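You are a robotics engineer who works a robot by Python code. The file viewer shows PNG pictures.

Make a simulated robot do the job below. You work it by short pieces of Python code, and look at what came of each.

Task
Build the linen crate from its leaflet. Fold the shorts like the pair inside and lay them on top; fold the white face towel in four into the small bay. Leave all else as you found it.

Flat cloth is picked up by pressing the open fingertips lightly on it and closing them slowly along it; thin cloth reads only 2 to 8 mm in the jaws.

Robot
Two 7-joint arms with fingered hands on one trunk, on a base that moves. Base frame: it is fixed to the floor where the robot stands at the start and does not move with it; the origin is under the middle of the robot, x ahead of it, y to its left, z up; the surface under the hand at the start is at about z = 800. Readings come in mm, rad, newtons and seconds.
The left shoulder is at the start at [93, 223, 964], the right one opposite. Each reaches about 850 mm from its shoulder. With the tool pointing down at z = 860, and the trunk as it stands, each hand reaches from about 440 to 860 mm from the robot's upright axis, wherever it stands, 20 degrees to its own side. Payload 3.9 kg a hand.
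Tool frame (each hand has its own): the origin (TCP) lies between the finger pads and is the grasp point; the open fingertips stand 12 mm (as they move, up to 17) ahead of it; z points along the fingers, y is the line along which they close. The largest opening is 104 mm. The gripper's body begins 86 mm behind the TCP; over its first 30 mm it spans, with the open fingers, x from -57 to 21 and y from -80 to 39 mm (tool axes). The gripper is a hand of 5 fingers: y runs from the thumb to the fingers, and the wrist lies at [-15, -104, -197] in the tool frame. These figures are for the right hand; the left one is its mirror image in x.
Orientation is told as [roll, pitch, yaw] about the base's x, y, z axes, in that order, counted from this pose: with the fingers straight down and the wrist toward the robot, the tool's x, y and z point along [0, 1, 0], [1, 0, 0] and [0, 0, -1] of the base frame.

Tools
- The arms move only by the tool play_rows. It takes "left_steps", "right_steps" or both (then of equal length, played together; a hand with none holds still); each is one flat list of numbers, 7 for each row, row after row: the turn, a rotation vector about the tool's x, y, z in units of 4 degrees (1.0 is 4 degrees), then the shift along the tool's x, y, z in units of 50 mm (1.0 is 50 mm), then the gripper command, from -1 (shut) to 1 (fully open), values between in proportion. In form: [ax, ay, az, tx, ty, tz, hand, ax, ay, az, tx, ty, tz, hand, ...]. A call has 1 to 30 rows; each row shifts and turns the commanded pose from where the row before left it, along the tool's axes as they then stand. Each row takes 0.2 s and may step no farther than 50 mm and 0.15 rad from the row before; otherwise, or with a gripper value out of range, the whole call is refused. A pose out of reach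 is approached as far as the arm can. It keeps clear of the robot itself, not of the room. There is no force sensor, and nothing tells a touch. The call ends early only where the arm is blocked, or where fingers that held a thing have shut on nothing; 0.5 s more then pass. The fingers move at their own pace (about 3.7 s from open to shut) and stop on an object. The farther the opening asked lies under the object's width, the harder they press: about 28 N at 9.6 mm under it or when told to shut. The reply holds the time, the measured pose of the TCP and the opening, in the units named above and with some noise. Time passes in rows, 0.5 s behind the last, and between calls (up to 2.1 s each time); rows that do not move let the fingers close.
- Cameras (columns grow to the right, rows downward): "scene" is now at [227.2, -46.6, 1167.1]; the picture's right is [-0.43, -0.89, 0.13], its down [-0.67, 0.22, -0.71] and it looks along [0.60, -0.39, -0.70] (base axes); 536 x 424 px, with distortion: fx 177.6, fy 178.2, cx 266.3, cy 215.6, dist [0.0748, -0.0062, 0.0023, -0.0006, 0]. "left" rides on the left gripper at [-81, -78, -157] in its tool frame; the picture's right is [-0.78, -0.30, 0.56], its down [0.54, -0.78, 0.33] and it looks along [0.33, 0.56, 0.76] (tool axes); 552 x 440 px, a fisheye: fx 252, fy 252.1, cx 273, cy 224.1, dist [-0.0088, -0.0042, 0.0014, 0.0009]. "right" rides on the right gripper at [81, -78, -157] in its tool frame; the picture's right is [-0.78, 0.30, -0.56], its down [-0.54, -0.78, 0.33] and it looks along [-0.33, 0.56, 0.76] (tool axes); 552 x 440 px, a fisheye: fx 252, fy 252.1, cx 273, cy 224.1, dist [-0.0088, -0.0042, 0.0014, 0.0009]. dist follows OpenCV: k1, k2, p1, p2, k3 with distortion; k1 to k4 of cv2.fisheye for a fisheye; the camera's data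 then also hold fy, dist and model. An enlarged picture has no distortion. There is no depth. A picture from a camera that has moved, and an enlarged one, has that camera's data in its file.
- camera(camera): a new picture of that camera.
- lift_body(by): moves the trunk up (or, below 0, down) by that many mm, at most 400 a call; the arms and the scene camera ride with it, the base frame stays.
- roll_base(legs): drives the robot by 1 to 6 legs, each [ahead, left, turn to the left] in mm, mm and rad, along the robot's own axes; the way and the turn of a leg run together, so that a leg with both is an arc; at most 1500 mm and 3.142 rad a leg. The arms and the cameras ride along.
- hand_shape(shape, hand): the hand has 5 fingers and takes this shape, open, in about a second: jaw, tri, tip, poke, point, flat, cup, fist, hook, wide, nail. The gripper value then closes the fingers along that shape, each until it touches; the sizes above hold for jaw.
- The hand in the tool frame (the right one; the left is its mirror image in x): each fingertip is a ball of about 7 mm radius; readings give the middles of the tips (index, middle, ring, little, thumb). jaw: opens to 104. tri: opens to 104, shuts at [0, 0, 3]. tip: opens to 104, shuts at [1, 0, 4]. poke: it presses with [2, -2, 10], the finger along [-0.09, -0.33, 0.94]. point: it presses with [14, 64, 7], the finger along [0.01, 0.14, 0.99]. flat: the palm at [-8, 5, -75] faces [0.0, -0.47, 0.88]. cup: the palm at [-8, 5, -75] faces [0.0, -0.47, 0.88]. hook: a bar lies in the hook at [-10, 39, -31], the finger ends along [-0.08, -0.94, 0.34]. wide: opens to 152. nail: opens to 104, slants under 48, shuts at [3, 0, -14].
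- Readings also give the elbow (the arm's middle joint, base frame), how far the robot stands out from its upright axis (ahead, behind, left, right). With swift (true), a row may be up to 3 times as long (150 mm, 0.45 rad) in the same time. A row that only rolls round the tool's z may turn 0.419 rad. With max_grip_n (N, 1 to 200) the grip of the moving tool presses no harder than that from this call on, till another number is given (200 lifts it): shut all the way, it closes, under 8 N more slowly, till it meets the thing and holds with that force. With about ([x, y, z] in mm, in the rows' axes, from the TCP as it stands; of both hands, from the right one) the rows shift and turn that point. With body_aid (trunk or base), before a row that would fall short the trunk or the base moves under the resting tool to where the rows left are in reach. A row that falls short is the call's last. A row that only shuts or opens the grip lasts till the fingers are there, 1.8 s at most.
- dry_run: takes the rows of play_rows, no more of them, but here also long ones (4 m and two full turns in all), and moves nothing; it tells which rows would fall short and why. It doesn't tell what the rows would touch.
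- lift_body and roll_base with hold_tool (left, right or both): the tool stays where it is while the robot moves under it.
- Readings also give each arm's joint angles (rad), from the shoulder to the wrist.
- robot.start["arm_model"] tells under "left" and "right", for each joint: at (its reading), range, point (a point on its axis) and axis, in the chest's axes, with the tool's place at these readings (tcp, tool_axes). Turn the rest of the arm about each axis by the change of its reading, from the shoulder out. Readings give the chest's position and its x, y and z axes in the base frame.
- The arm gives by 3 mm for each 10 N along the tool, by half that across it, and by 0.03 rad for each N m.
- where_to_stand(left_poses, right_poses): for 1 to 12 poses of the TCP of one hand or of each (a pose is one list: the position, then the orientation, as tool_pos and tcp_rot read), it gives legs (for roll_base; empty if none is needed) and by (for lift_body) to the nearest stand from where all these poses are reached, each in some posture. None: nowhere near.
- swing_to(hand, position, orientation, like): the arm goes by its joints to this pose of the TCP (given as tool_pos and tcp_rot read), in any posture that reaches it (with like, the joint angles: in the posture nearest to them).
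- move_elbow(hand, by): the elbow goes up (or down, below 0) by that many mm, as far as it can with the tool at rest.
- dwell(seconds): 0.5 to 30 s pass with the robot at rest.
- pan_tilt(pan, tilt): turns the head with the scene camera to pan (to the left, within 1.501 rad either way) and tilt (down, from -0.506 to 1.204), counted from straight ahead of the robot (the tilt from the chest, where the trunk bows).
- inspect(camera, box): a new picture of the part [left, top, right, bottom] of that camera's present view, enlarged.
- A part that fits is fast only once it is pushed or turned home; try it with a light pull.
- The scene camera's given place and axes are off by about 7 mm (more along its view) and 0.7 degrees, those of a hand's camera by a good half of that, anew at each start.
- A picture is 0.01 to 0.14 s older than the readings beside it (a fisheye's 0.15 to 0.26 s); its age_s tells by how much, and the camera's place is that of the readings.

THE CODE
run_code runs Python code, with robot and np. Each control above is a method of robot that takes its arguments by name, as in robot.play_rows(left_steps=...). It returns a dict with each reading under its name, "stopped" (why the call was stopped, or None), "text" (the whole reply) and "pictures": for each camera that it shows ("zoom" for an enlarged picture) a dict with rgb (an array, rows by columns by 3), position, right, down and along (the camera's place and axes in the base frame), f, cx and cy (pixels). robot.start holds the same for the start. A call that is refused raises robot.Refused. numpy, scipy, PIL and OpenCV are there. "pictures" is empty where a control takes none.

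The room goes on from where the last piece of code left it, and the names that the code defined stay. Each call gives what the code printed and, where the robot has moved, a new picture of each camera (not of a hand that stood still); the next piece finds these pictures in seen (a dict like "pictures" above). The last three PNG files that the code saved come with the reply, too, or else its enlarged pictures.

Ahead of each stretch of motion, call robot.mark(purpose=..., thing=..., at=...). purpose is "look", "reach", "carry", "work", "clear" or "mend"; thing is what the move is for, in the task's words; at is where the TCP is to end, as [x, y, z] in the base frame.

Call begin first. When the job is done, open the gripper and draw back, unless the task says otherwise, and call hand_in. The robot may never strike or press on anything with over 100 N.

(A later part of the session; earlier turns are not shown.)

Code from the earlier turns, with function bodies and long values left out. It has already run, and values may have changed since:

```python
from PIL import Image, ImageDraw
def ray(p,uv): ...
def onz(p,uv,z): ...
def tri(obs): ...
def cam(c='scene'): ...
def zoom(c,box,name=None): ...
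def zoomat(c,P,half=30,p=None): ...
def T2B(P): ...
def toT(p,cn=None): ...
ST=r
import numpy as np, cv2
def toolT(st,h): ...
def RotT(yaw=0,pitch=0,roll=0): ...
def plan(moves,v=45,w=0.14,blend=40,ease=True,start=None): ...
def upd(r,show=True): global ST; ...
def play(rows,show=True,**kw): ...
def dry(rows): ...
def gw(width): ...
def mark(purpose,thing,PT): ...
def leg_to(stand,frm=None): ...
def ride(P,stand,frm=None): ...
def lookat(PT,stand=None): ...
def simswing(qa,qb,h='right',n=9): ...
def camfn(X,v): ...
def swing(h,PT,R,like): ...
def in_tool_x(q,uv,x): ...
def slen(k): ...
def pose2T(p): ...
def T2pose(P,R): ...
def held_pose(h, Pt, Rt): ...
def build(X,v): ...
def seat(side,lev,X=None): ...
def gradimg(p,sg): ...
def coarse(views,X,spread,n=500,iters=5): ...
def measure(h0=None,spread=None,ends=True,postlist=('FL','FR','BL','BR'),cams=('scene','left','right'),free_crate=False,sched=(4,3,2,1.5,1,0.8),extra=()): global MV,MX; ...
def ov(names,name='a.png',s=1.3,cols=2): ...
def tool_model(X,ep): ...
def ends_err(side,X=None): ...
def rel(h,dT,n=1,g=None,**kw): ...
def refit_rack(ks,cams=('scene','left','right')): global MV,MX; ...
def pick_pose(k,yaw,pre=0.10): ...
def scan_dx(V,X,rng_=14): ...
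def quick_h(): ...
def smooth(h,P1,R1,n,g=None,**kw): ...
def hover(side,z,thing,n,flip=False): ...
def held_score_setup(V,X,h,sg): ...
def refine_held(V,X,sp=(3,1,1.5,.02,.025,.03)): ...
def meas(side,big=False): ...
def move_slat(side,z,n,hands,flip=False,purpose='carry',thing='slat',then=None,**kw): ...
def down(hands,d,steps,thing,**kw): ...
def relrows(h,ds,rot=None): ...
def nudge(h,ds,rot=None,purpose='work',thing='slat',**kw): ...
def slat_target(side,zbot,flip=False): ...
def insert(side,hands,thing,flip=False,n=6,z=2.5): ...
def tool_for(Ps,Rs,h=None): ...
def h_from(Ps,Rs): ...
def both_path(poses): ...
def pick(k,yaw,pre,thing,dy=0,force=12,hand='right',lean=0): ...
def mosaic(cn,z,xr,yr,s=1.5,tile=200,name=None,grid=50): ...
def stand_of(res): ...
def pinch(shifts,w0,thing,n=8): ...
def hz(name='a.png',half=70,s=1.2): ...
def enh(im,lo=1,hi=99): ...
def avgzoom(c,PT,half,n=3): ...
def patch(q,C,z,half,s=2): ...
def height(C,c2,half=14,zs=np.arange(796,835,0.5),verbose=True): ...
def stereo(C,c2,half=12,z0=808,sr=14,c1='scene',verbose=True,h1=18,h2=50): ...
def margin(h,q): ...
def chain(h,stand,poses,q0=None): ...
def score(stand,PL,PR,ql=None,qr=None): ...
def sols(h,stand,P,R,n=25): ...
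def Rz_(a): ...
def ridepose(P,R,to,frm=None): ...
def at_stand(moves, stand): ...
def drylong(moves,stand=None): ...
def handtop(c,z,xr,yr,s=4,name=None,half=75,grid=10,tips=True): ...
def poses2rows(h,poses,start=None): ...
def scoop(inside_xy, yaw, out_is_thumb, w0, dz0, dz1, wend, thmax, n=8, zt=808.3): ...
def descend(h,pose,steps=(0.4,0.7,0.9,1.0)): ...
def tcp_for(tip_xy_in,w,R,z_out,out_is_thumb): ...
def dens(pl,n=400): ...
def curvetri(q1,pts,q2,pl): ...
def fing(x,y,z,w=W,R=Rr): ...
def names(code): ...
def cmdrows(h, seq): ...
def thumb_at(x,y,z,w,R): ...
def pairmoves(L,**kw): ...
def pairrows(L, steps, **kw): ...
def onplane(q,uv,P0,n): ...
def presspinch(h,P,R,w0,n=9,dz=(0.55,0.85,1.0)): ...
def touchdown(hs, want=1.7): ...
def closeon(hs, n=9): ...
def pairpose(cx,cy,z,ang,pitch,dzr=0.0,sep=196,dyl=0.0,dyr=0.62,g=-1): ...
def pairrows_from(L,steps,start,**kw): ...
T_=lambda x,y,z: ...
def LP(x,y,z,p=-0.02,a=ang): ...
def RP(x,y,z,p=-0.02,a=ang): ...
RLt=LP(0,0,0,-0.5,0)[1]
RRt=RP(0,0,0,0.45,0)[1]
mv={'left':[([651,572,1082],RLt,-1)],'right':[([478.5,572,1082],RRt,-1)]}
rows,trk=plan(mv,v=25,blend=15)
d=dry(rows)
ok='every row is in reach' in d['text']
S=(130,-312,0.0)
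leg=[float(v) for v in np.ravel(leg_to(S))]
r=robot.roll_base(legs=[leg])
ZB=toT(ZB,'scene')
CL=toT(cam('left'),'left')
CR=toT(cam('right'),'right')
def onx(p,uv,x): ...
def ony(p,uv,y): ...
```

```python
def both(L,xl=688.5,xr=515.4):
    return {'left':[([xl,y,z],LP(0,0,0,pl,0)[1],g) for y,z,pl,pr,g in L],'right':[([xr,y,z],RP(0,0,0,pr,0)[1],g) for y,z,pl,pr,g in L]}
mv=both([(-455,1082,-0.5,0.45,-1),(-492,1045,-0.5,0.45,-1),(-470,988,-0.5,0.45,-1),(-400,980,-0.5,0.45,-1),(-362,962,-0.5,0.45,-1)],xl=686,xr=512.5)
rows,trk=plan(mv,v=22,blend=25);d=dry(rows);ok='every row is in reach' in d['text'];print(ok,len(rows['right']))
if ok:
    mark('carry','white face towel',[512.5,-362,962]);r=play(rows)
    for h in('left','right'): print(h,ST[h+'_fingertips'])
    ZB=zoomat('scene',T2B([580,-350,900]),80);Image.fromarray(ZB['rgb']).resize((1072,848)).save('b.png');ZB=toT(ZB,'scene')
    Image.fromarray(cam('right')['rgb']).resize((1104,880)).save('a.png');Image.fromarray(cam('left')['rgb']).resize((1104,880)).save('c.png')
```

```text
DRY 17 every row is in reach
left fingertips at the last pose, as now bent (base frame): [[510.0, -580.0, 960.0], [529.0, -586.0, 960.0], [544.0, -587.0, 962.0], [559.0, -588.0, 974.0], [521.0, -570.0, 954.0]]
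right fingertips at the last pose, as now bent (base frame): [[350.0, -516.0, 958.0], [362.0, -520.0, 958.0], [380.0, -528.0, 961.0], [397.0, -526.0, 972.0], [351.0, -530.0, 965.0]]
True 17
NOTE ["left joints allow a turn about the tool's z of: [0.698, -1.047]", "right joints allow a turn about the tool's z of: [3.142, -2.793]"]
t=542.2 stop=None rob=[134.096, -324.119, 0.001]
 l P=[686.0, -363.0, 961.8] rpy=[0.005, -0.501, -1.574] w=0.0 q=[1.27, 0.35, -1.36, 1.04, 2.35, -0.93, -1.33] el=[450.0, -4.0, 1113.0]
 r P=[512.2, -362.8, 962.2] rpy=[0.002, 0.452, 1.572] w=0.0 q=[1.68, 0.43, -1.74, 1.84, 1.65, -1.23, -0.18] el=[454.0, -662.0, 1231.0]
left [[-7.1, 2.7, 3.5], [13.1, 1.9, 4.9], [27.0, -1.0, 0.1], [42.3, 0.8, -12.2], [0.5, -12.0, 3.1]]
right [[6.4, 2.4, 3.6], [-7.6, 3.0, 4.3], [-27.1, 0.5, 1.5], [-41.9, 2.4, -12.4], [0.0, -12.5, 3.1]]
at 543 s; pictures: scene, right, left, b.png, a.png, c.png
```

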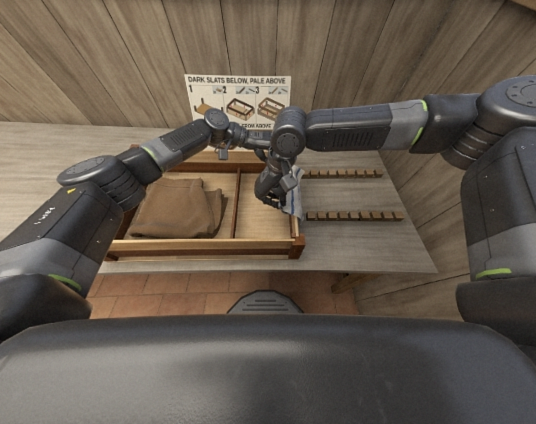

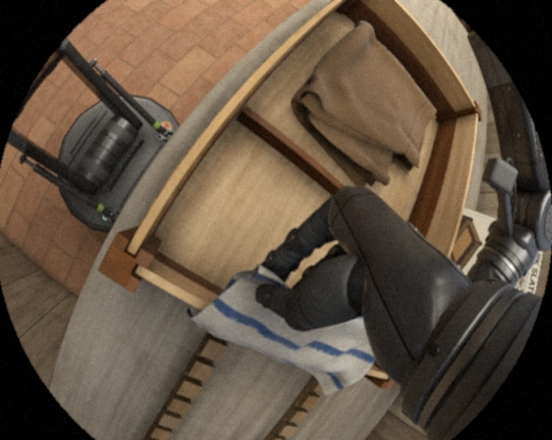

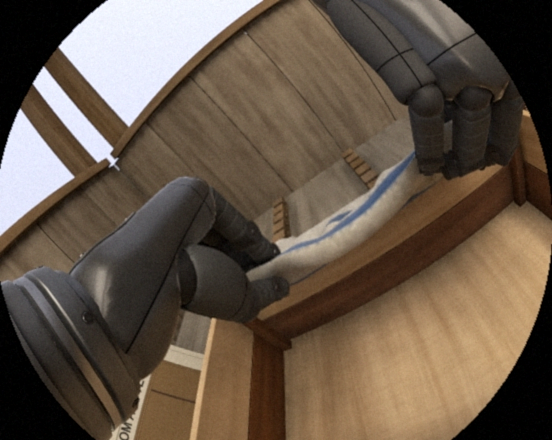

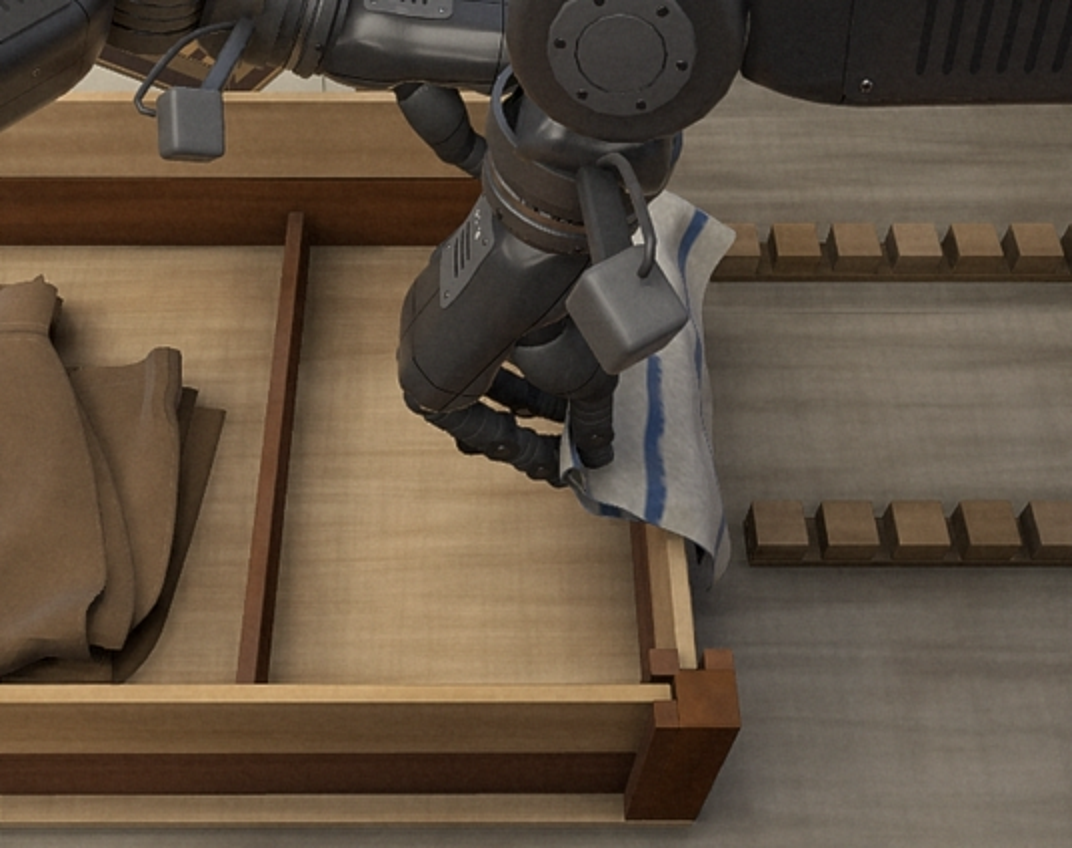

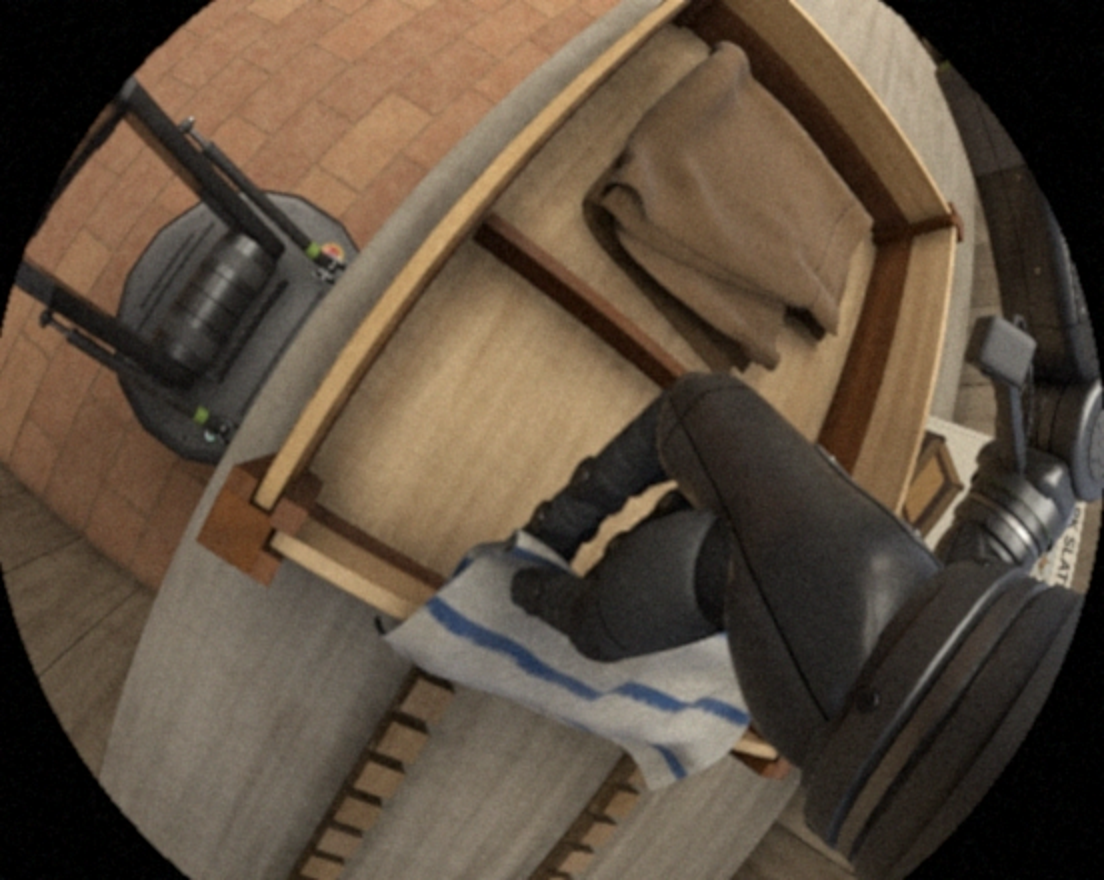

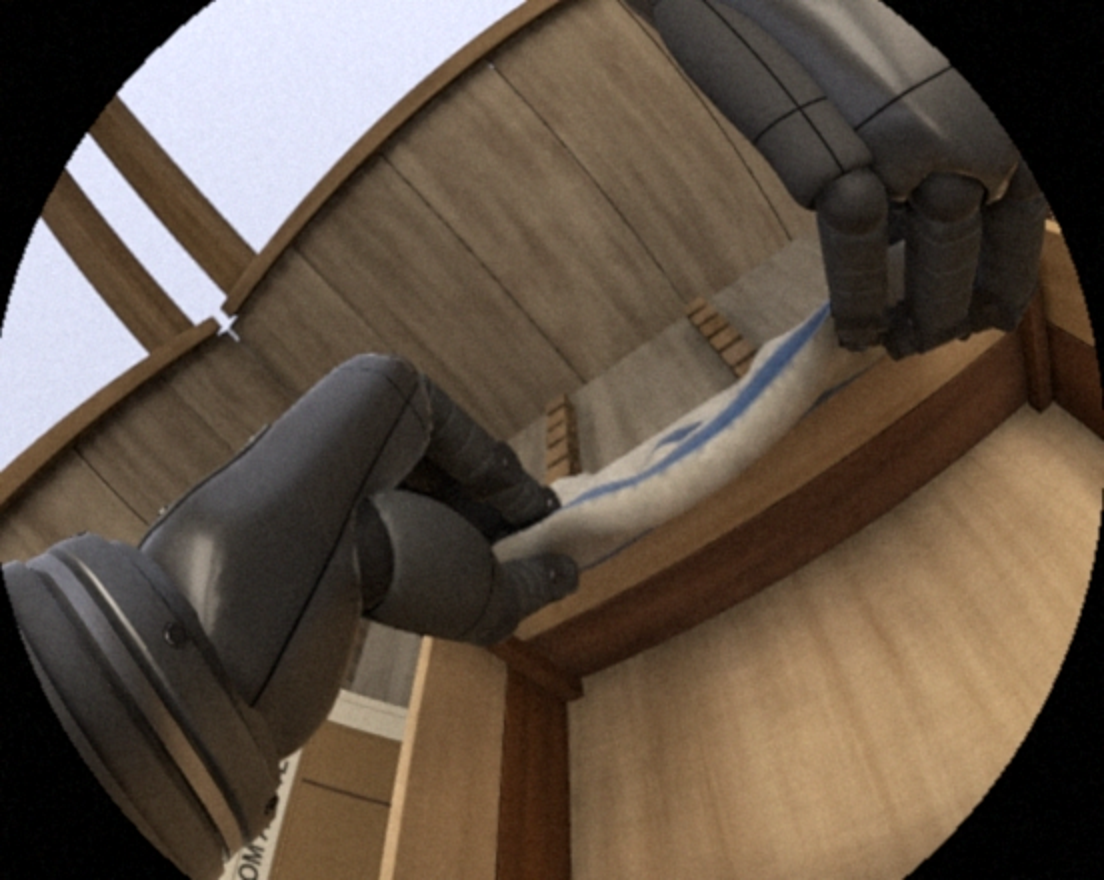

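```python
mv=both([(-346,915,-0.5,0.47,-1),(-320,874,-0.5,0.5,-1),(-300,854,-0.5,0.5,-1)],xl=686,xr=512.5)
rows,trk=plan(mv,v=16,blend=25);d=dry(rows);ok='every row is in reach' in d['text'];print(ok,len(rows['right']))
if ok:
    mark('carry','white face towel',[512.5,-300,854]);r=play(rows)
    for h in('left','right'): print(h,ST[h+'_fingertips'])
    ZB=zoomat('scene',T2B([580,-330,850]),70);Image.fromarray(ZB['rgb']).resize((1072,848)).save('b.png');ZB=toT(ZB,'scene')
    Image.fromarray(cam('right')['rgb']).resize((1104,880)).save('a.png');Image.fromarray(cam('left')['rgb']).resize((1104,880)).save('c.png')
```

```text
DRY 10 every row is in reach
left fingertips at the last pose, as now bent (base frame): [[532.0, -521.0, 853.0], [551.0, -527.0, 852.0], [565.0, -527.0, 854.0], [581.0, -529.0, 866.0], [543.0, -510.0, 846.0]]
right fingertips at the last pose, as now bent (base frame): [[372.0, -457.0, 850.0], [384.0, -461.0, 850.0], [403.0, -468.0, 853.0], [420.0, -466.0, 864.0], [373.0, -471.0, 858.0]]
True 10
NOTE ["left joints allow a turn about the tool's z of: [0.349, -1.396]", "right joints allow a turn about the tool's z of: [2.443, -1.745]"]
t=545.7 stop=None rob=[134.096, -324.119, 0.001]
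 l P=[685.9, -299.7, 854.2] rpy=[-0.007, -0.503, -1.566] w=0.0 q=[1.1, 0.35, -1.31, 0.82, 2.4, -1.06, -1.62] el=[430.0, -2.0, 1061.0]
 r P=[512.8, -299.4, 854.3] rpy=[0.002, 0.501, 1.574] w=0.0 q=[1.5, 0.17, -1.86, 1.61, 1.49, -1.13, -0.12] el=[473.0, -581.0, 1170.0]
left [[-7.1, 2.7, 3.5], [13.1, 1.9, 4.9], [27.0, -1.0, 0.1], [42.3, 0.8, -12.2], [0.5, -12.0, 3.1]]
right [[6.4, 2.4, 3.6], [-7.6, 3.0, 4.3], [-26.4, 0.6, 1.2], [-41.9, 2.4, -12.4], [0.0, -12.5, 3.1]]
at 546 s; pictures: scene, right, left, b.png, a.png, c.png
```

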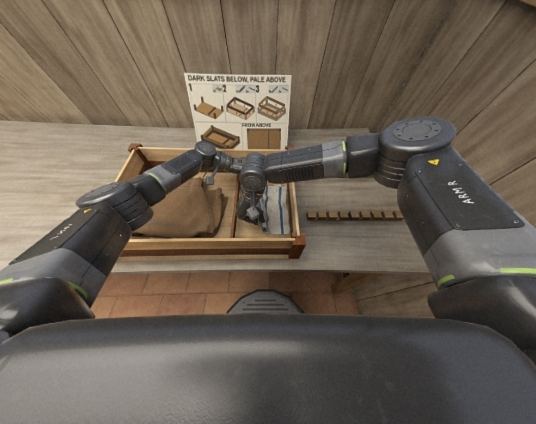

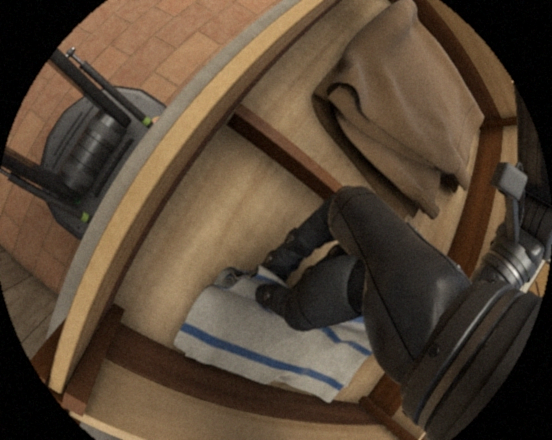

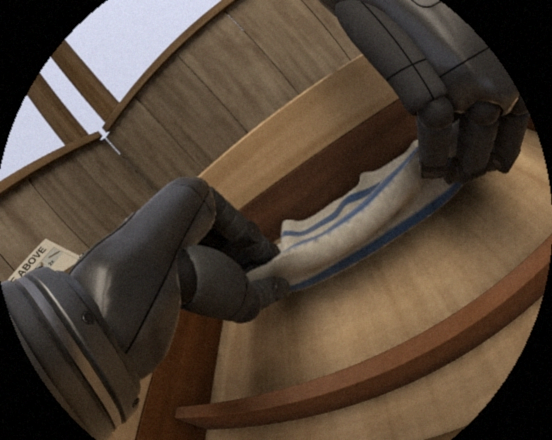

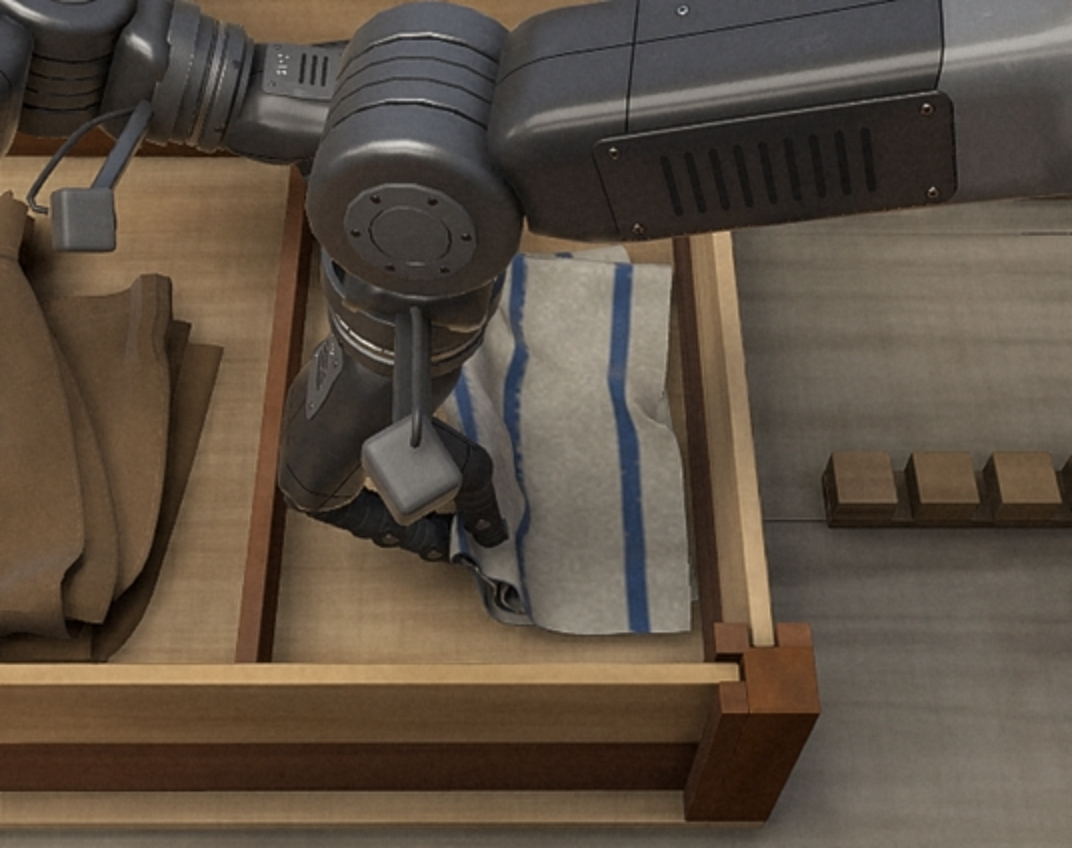

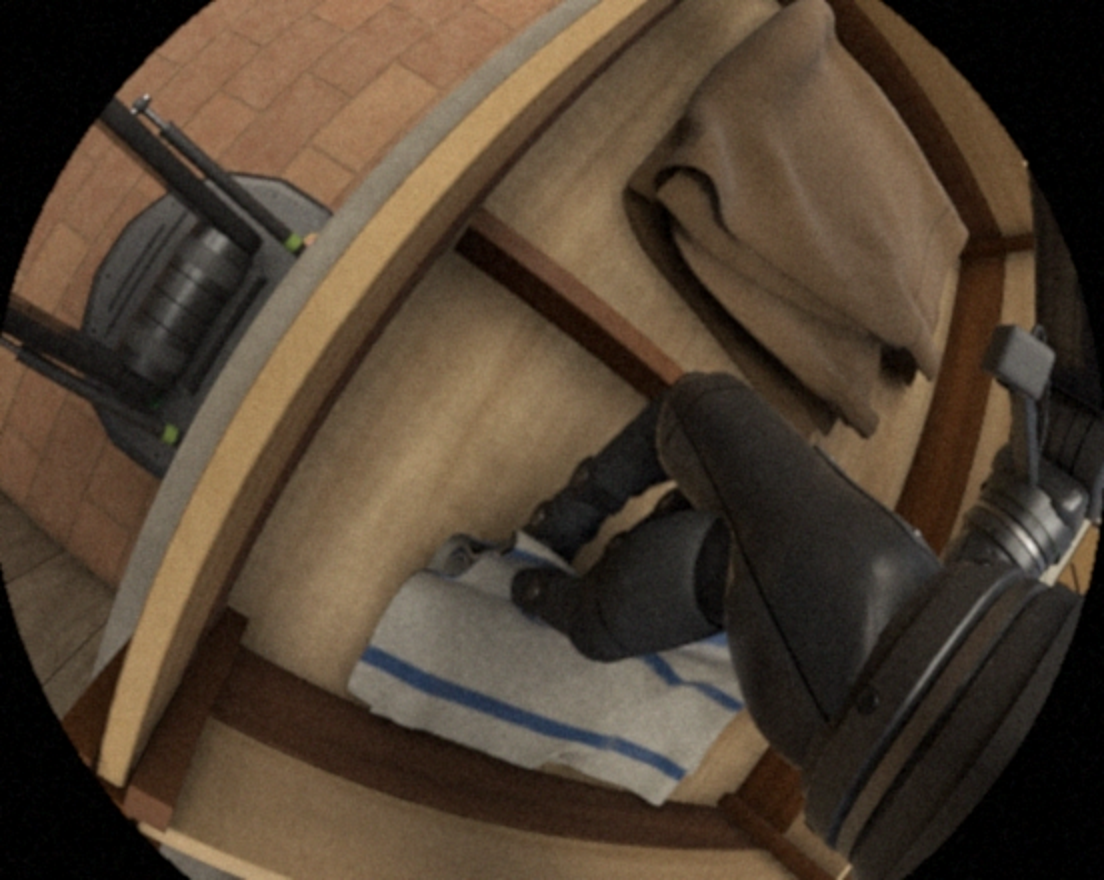

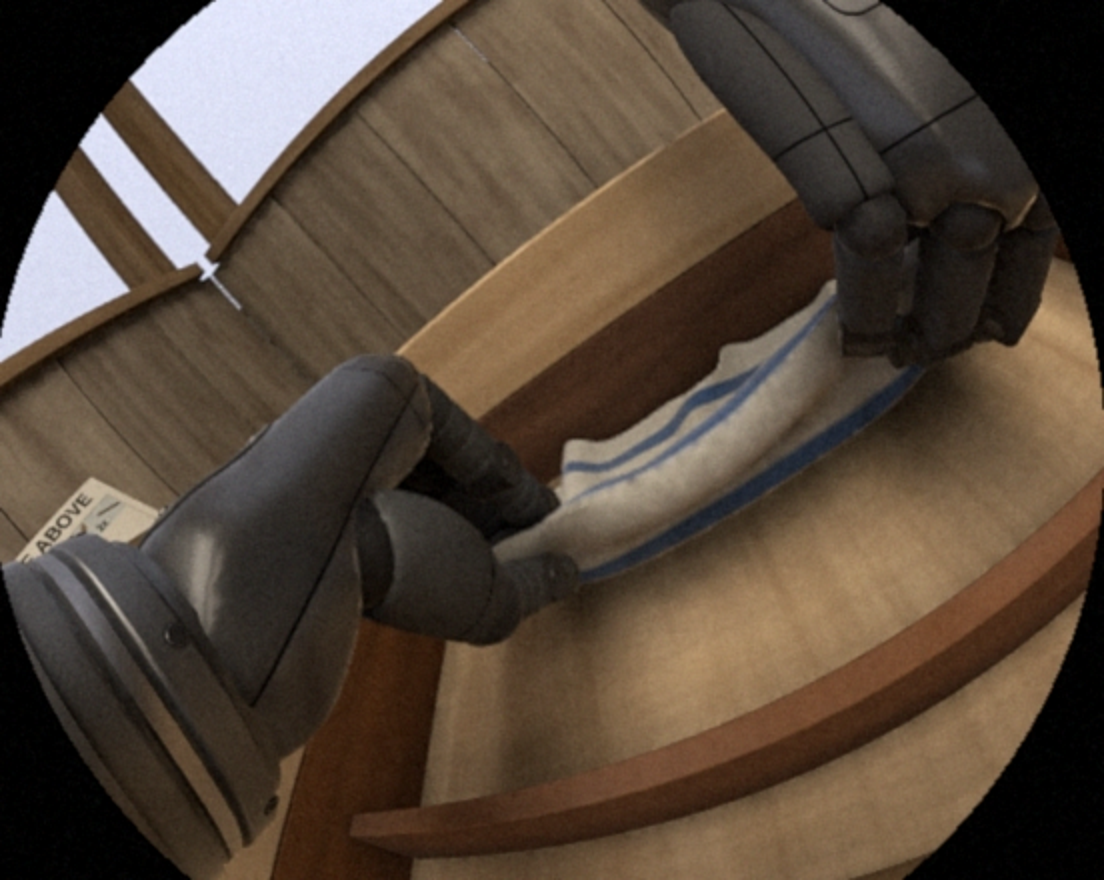

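```python
RL=LP(0,0,0,-0.52,0)[1];RR=RP(0,0,0,0.54,0)[1]
PLf=np.array([686,-269,833.5]);PRf=np.array([512.5,-268,830.])
PL0,_=toolT(ST,'left');PR0,_=toolT(ST,'right')
pl=[];pr=[]
for s,sz in((0.2,0.2),(0.5,0.55),(0.8,0.87),(1,1)):
    f=np.array([s,s,sz]);pl.append((PL0+(PLf-PL0)*f,RL,-1));pr.append((PR0+(PRf-PR0)*f,RR,-1))
yl=RL[:,1];yr=RR[:,1]
for k in(0,2,4.5,7,8):
    pl.append((PLf+yl*k*0.8,RL,gw(22)));pr.append((PRf-yr*k*1.6,RR,gw(22)))
rows={'left':poses2rows('left',pl),'right':poses2rows('right',pr)}
d=dry(rows);ok='every row is in reach' in d['text']
if ok:
    mark('carry','white face towel',PRf);r=play(rows)
    for h in('left','right'):
        P,R=toolT(ST,h);print(h,[ (P+R@np.array(t)).round(0) for t in ST[h+'_fingertips']])
    ZB=zoomat('scene',T2B([580,-330,850]),70);Image.fromarray(ZB['rgb']).resize((1072,848)).save('b.png');ZB=toT(ZB,'scene')
    Image.fromarray(zoomat('right',T2B([530,-300,825]),130)['rgb']).save('a.png');Image.fromarray(zoomat('left',T2B([620,-270,825]),160)['rgb']).save('c.png')
```

```text
DRY 9 every row is in reach
left fingertips at the last pose, as now bent (base frame): [[541.0, -497.0, 835.0], [560.0, -503.0, 835.0], [574.0, -504.0, 837.0], [590.0, -505.0, 848.0], [552.0, -487.0, 829.0]]
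right fingertips at the last pose, as now bent (base frame): [[379.0, -438.0, 832.0], [391.0, -442.0, 832.0], [410.0, -449.0, 836.0], [427.0, -447.0, 846.0], [380.0, -451.0, 841.0]]
NOTE ["left joints allow a turn about the tool's z of: [0.349, -1.396]", "right joints allow a turn about the tool's z of: [2.094, -1.396]"]
t=548.9 stop=None rob=[134.156, -323.991, 0.001]
 l P=[686.2, -273.6, 836.6] rpy=[0.002, -0.515, -1.571] w=23.1 q=[1.07, 0.36, -1.26, 0.74, 2.4, -1.12, -1.71] el=[424.0, -0.0, 1052.0]
 r P=[512.3, -278.6, 836.5] rpy=[-0.002, 0.534, 1.572] w=24.8 q=[1.47, 0.08, -1.88, 1.51, 1.48, -1.14, -0.11] el=[474.0, -551.0, 1159.0]
left [array([ 681., -291.,  842.]), array([ 696., -291.,  843.]), array([ 714., -290.,  846.]), array([ 730., -286.,  858.]), array([ 686., -258.,  824.])]
right [array([ 506., -264.,  824.]), array([ 524., -263.,  821.]), array([ 539., -263.,  826.]), array([ 556., -255.,  836.]), array([ 513., -298.,  843.])]
at 549 s; pictures: scene, right, left, b.png, a.png, c.png
```

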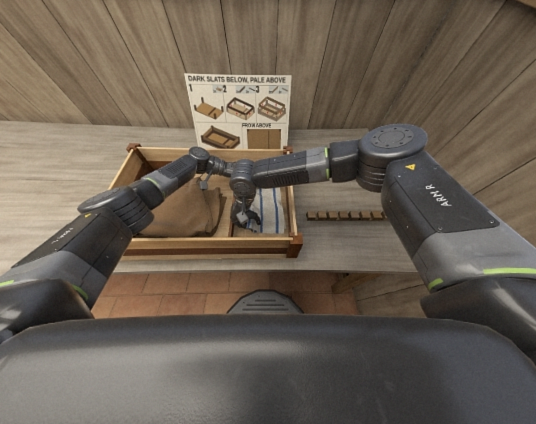

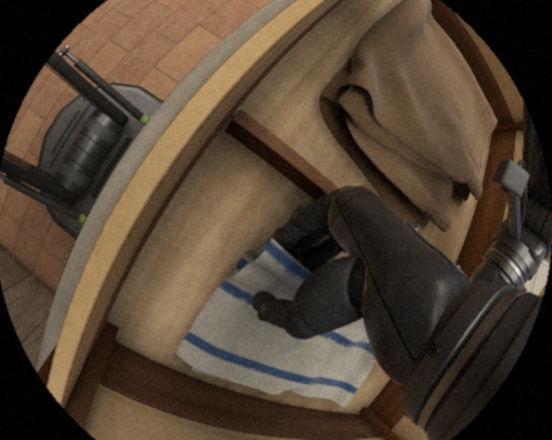

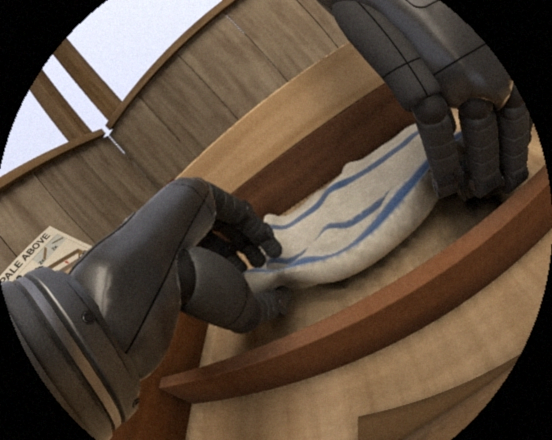

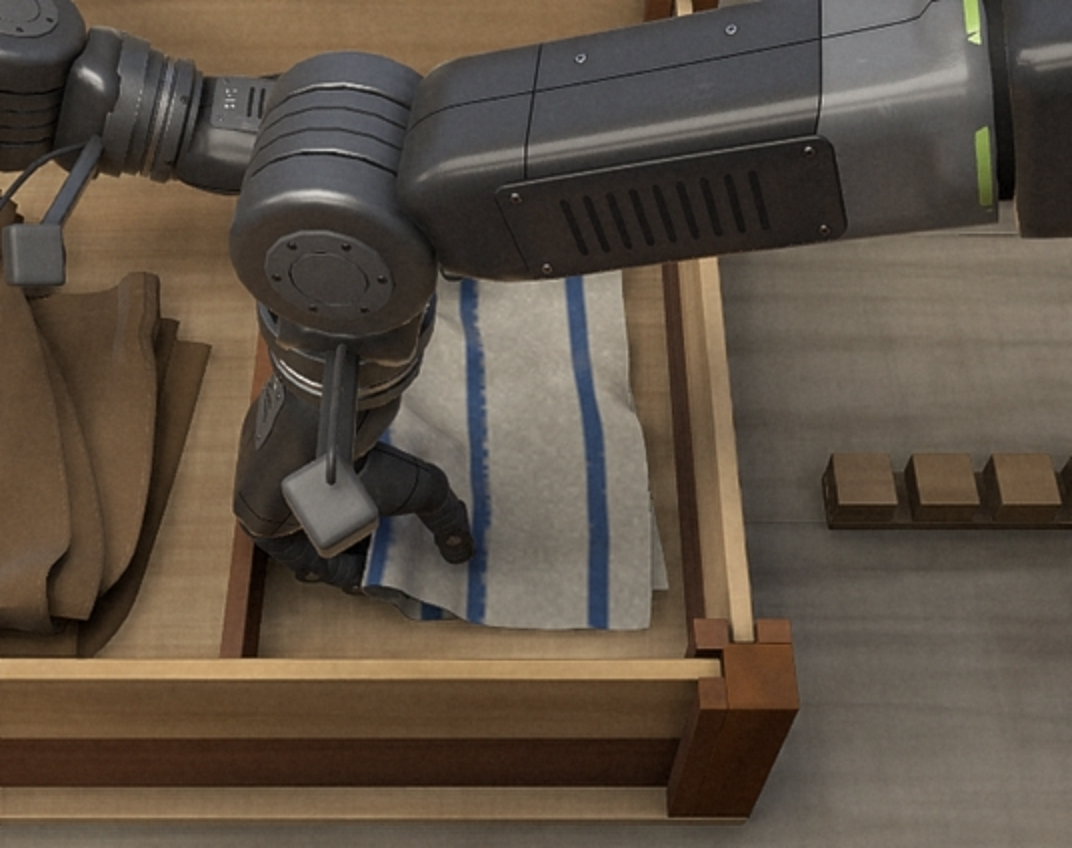

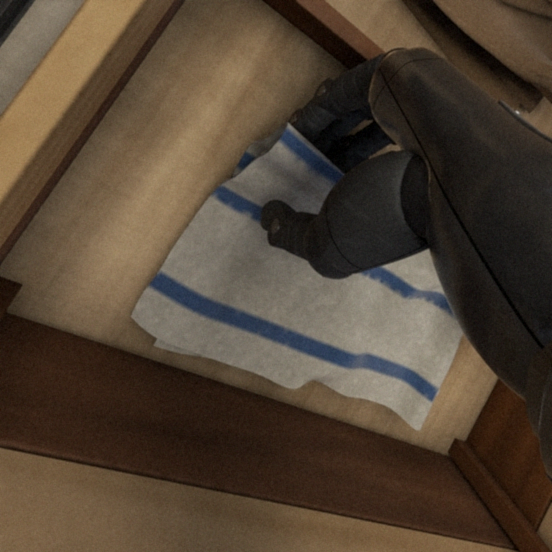

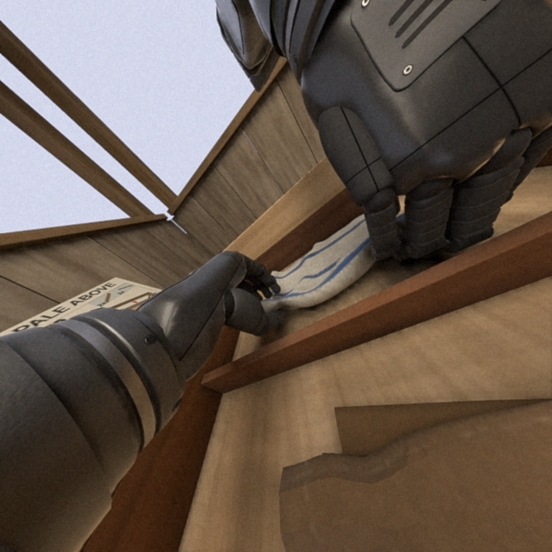

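```python
PL0,_=toolT(ST,'left');PR0,_=toolT(ST,'right')
pl=[];pr=[]
for dy,dz in((5,2),(13,6),(23,12),(34,21),(46,33),(57,52)):
    pl.append((PL0+[0,dy,dz],RL,gw(22)));pr.append((PR0+[0,dy,dz],RR,gw(22)))
r1={'left':poses2rows('left',pl),'right':poses2rows('right',pr)}
mv={'left':[([672,-185,960],RotT(-1.45,-0.5),gw(70)),([590,-120,1025],RotT(-1.0,-0.5),1),([470,-80,1035],RotT(-0.55,-0.5),1)],
    'right':[([512,-225,975],RotT(1.5,0.35),gw(70)),([490,-370,1025],RotT(1.1,-0.05),1),([455,-560,1035],RotT(0.55,-0.5),1)]}
import inspect as _i;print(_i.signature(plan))
try:
    r2,trk=plan(mv,v=42,blend=40,start={'left':pl[-1][:2],'right':pr[-1][:2]})
    rows={h:np.vstack([r1[h],r2[h]]) for h in r1};print(len(rows['left']));print(rows['left'][4:9].round(2));print(rows['right'][4:9].round(2))
    d=dry(rows);ok='every row is in reach' in d['text']
except Exception as e:
    ok=False;print('ERR',repr(e))
```

```text
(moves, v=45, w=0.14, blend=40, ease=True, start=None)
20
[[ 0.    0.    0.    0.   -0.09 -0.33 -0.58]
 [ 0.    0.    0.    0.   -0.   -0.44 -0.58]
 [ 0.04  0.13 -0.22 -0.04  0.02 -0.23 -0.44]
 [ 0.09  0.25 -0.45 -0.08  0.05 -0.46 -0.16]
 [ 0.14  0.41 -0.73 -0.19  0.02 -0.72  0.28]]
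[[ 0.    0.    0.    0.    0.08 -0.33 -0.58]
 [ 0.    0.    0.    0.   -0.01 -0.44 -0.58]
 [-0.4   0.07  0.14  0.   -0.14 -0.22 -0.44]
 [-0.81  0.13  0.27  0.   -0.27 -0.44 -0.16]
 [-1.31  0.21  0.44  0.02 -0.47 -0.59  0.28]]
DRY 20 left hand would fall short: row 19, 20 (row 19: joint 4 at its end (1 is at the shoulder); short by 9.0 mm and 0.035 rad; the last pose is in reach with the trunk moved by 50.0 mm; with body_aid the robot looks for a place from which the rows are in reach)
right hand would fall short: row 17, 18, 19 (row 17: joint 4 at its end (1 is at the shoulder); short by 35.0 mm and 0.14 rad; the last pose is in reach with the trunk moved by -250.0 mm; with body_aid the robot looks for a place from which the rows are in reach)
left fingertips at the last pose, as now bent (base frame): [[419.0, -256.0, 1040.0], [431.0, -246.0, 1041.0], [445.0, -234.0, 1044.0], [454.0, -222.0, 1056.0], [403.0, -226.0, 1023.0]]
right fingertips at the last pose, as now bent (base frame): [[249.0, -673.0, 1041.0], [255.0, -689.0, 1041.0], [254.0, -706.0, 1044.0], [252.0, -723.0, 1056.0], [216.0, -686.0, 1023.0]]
at 549 s; pictures: scene
```

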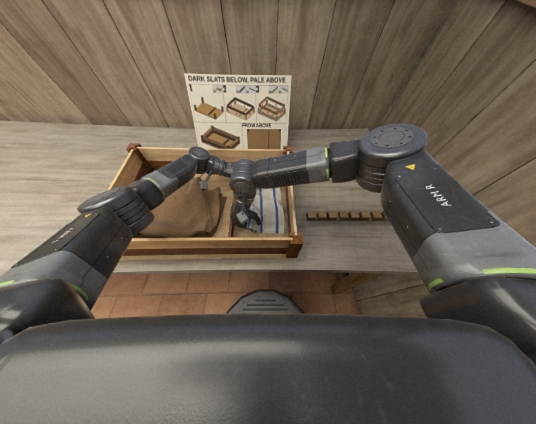

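```python
mv={'left':[([676,-185,955],RotT(-1.48,-0.5),gw(60)),([630,-130,1010],RotT(-1.2,-0.5),1),([575,-95,1025],RotT(-0.9,-0.5),1)],
    'right':[([515,-225,965],RotT(1.5,0.38),gw(60)),([540,-350,1015],RotT(1.25,0.0),1),([570,-500,1020],RotT(0.9,-0.4),1)]}
r2,trk=plan(mv,v=42,blend=40,start={'left':pl[-1][:2],'right':pr[-1][:2]})
rows={h:np.vstack([r1[h],r2[h]]) for h in r1};print(len(rows['left']))
d=dry(rows);ok='every row is in reach' in d['text']
if ok:
    mark('clear','white face towel',[570,-500,1020]);r=play(rows)
    mosaic('scene',820,(400,800),(-440,-180),2.4,140,'m.png')
    Image.fromarray(zoomat('right',T2B([600,-310,820]),130)['rgb']).save('a.png');Image.fromarray(zoomat('left',T2B([600,-300,820]),100)['rgb']).save('c.png')
```

```text
17
DRY 17 every row is in reach
left fingertips at the last pose, as now bent (base frame): [[506.0, -308.0, 1031.0], [521.0, -302.0, 1032.0], [538.0, -296.0, 1035.0], [551.0, -288.0, 1046.0], [501.0, -274.0, 1014.0]]
right fingertips at the last pose, as now bent (base frame): [[374.0, -652.0, 1025.0], [385.0, -665.0, 1025.0], [390.0, -681.0, 1028.0], [395.0, -696.0, 1040.0], [346.0, -676.0, 1010.0]]
NOTE ["left joints allow a turn about the tool's z of: [2.967, 0.0]", "right joints allow a turn about the tool's z of: [0.0, -3.142]"]
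t=553.8 stop=None rob=[134.096, -324.119, 0.001]
 l P=[575.7, -95.7, 1025.1] rpy=[0.003, -0.503, -0.906] w=96.6 q=[1.23, 1.41, -1.36, 2.05, 2.1, -0.4, -0.72] el=[218.0, 223.0, 1183.0]
 r P=[569.6, -500.6, 1020.5] rpy=[-0.003, -0.398, 0.9] w=99.1 q=[1.08, 1.28, -1.14, 2.13, 1.55, -0.56, -0.16] el=[251.0, -852.0, 1157.0]
at 557 s; pictures: scene, right, left, m.png, a.png, c.png
```

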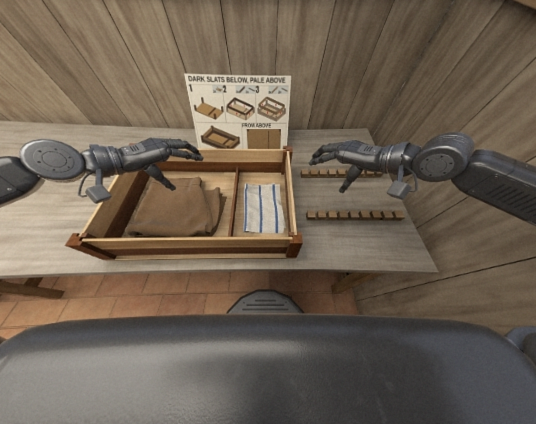

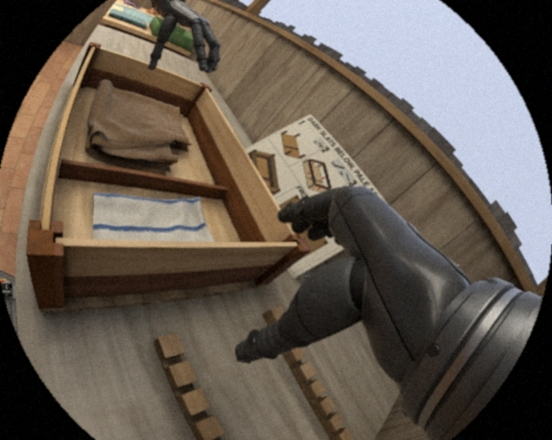

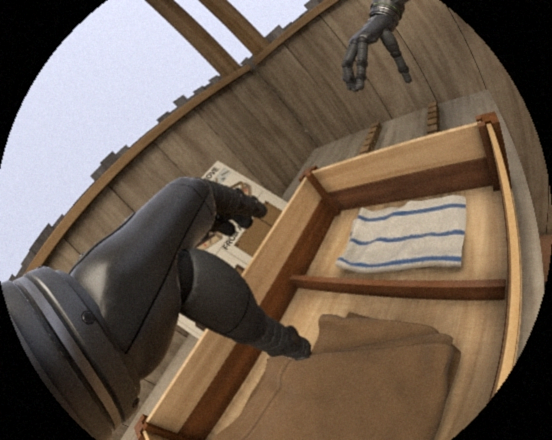

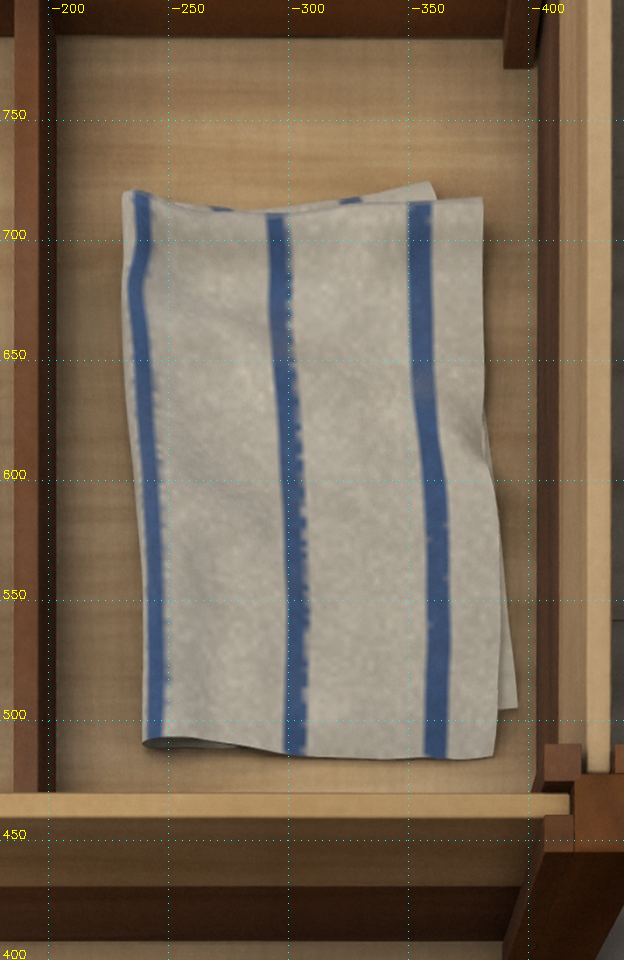

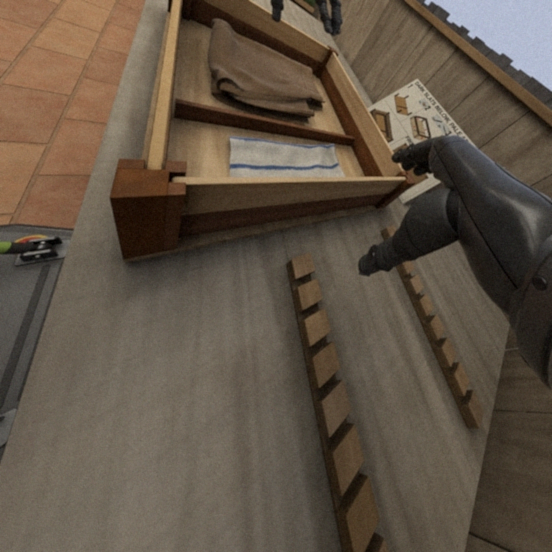

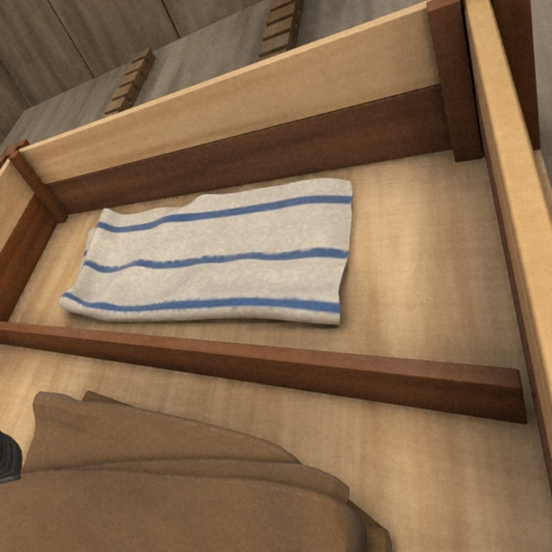

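```python
Image.fromarray(zoom('scene',[178,68,298,158])['rgb']).resize((1072,804)).save('a.png')
Image.fromarray(zoom('scene',[58,135,312,270])['rgb']).resize((1270,675)).save('b.png')
mosaic('scene',840,(400,830),(-240,220),2.2,150,'m.png')
print(ST['stands out'],ST['left_width'],ST['right_width'])
```

```text
[510.0, 360.0, 610.0, 600.0] 96.6 99.1
at 562 s; pictures: a.png, b.png, m.png
```

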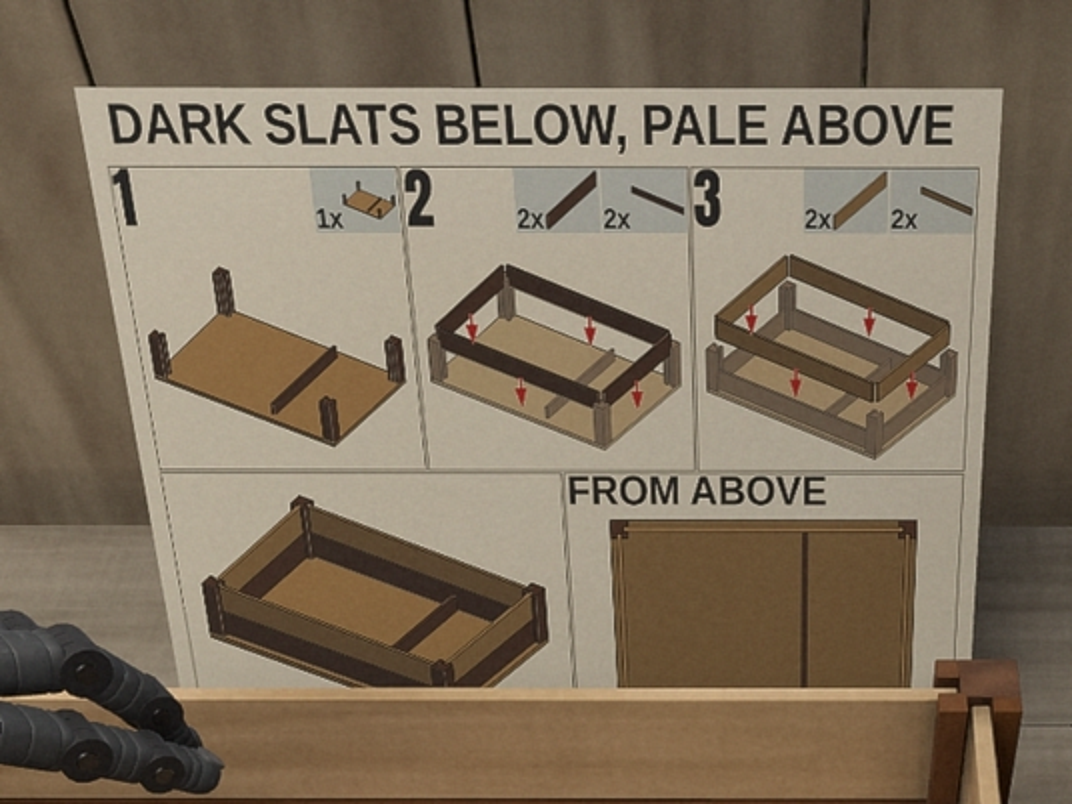

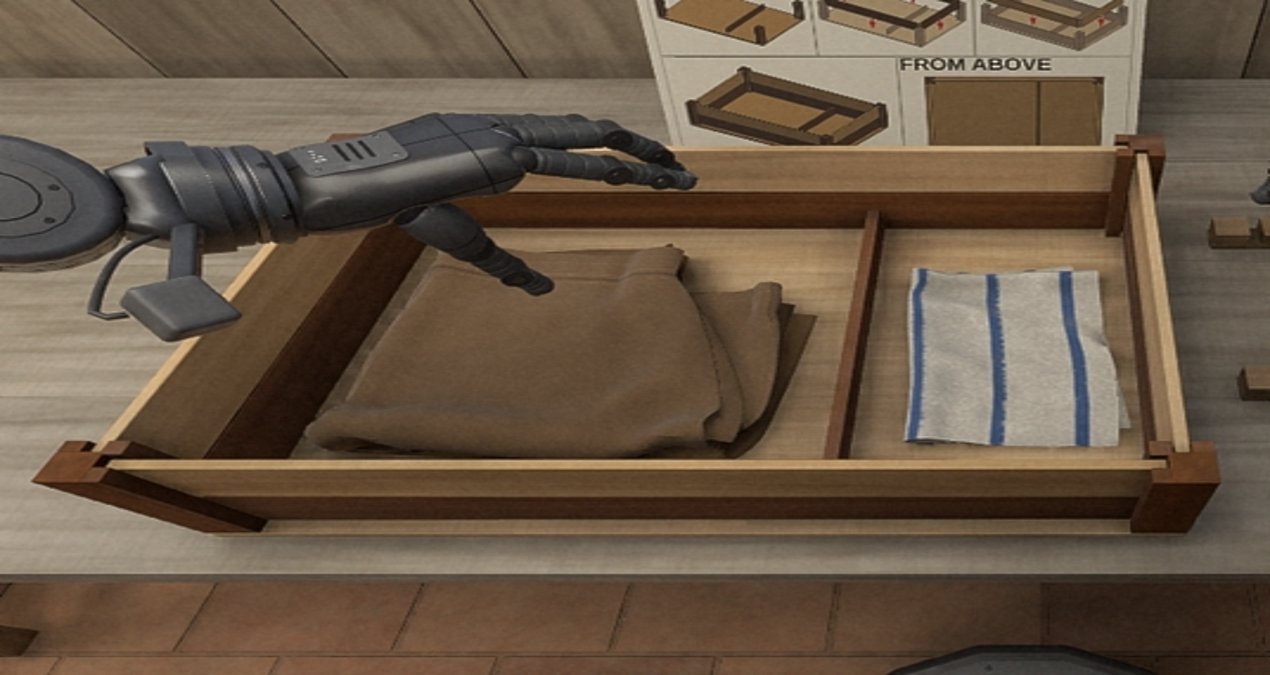

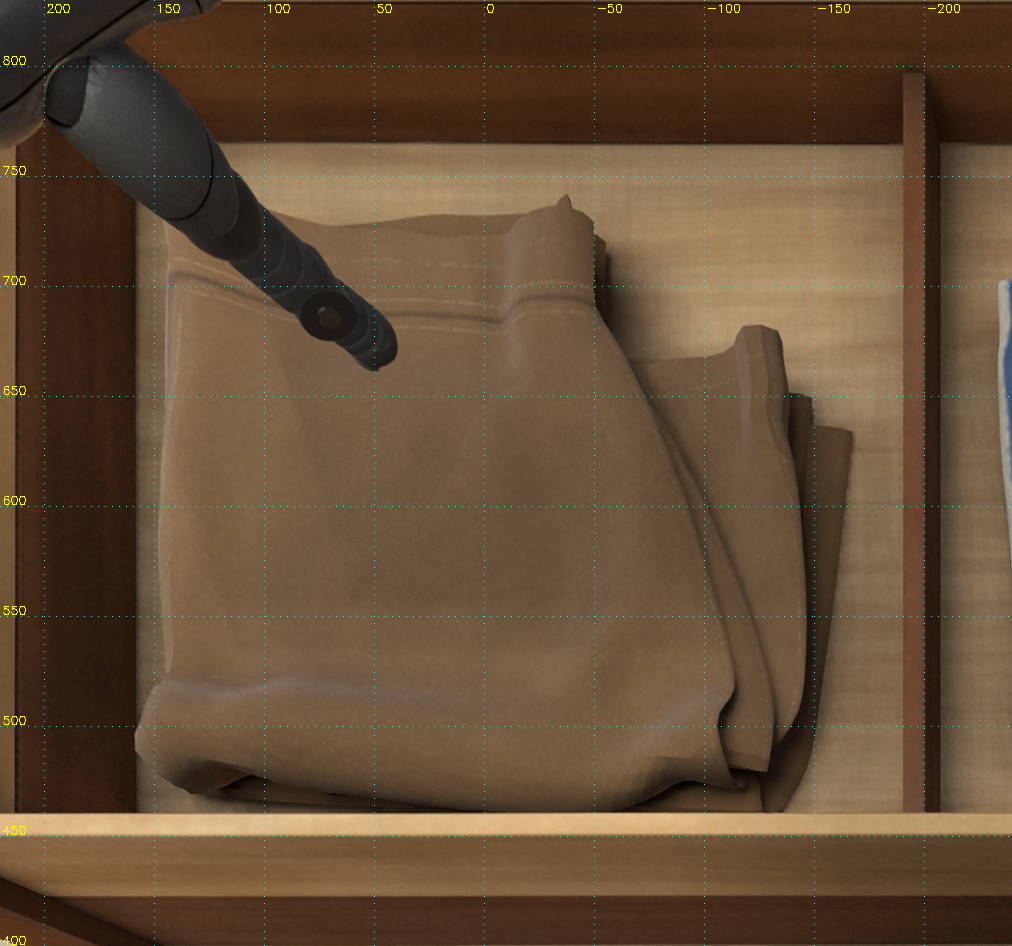

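Request:
hand_in()

```text
Handed in.
```

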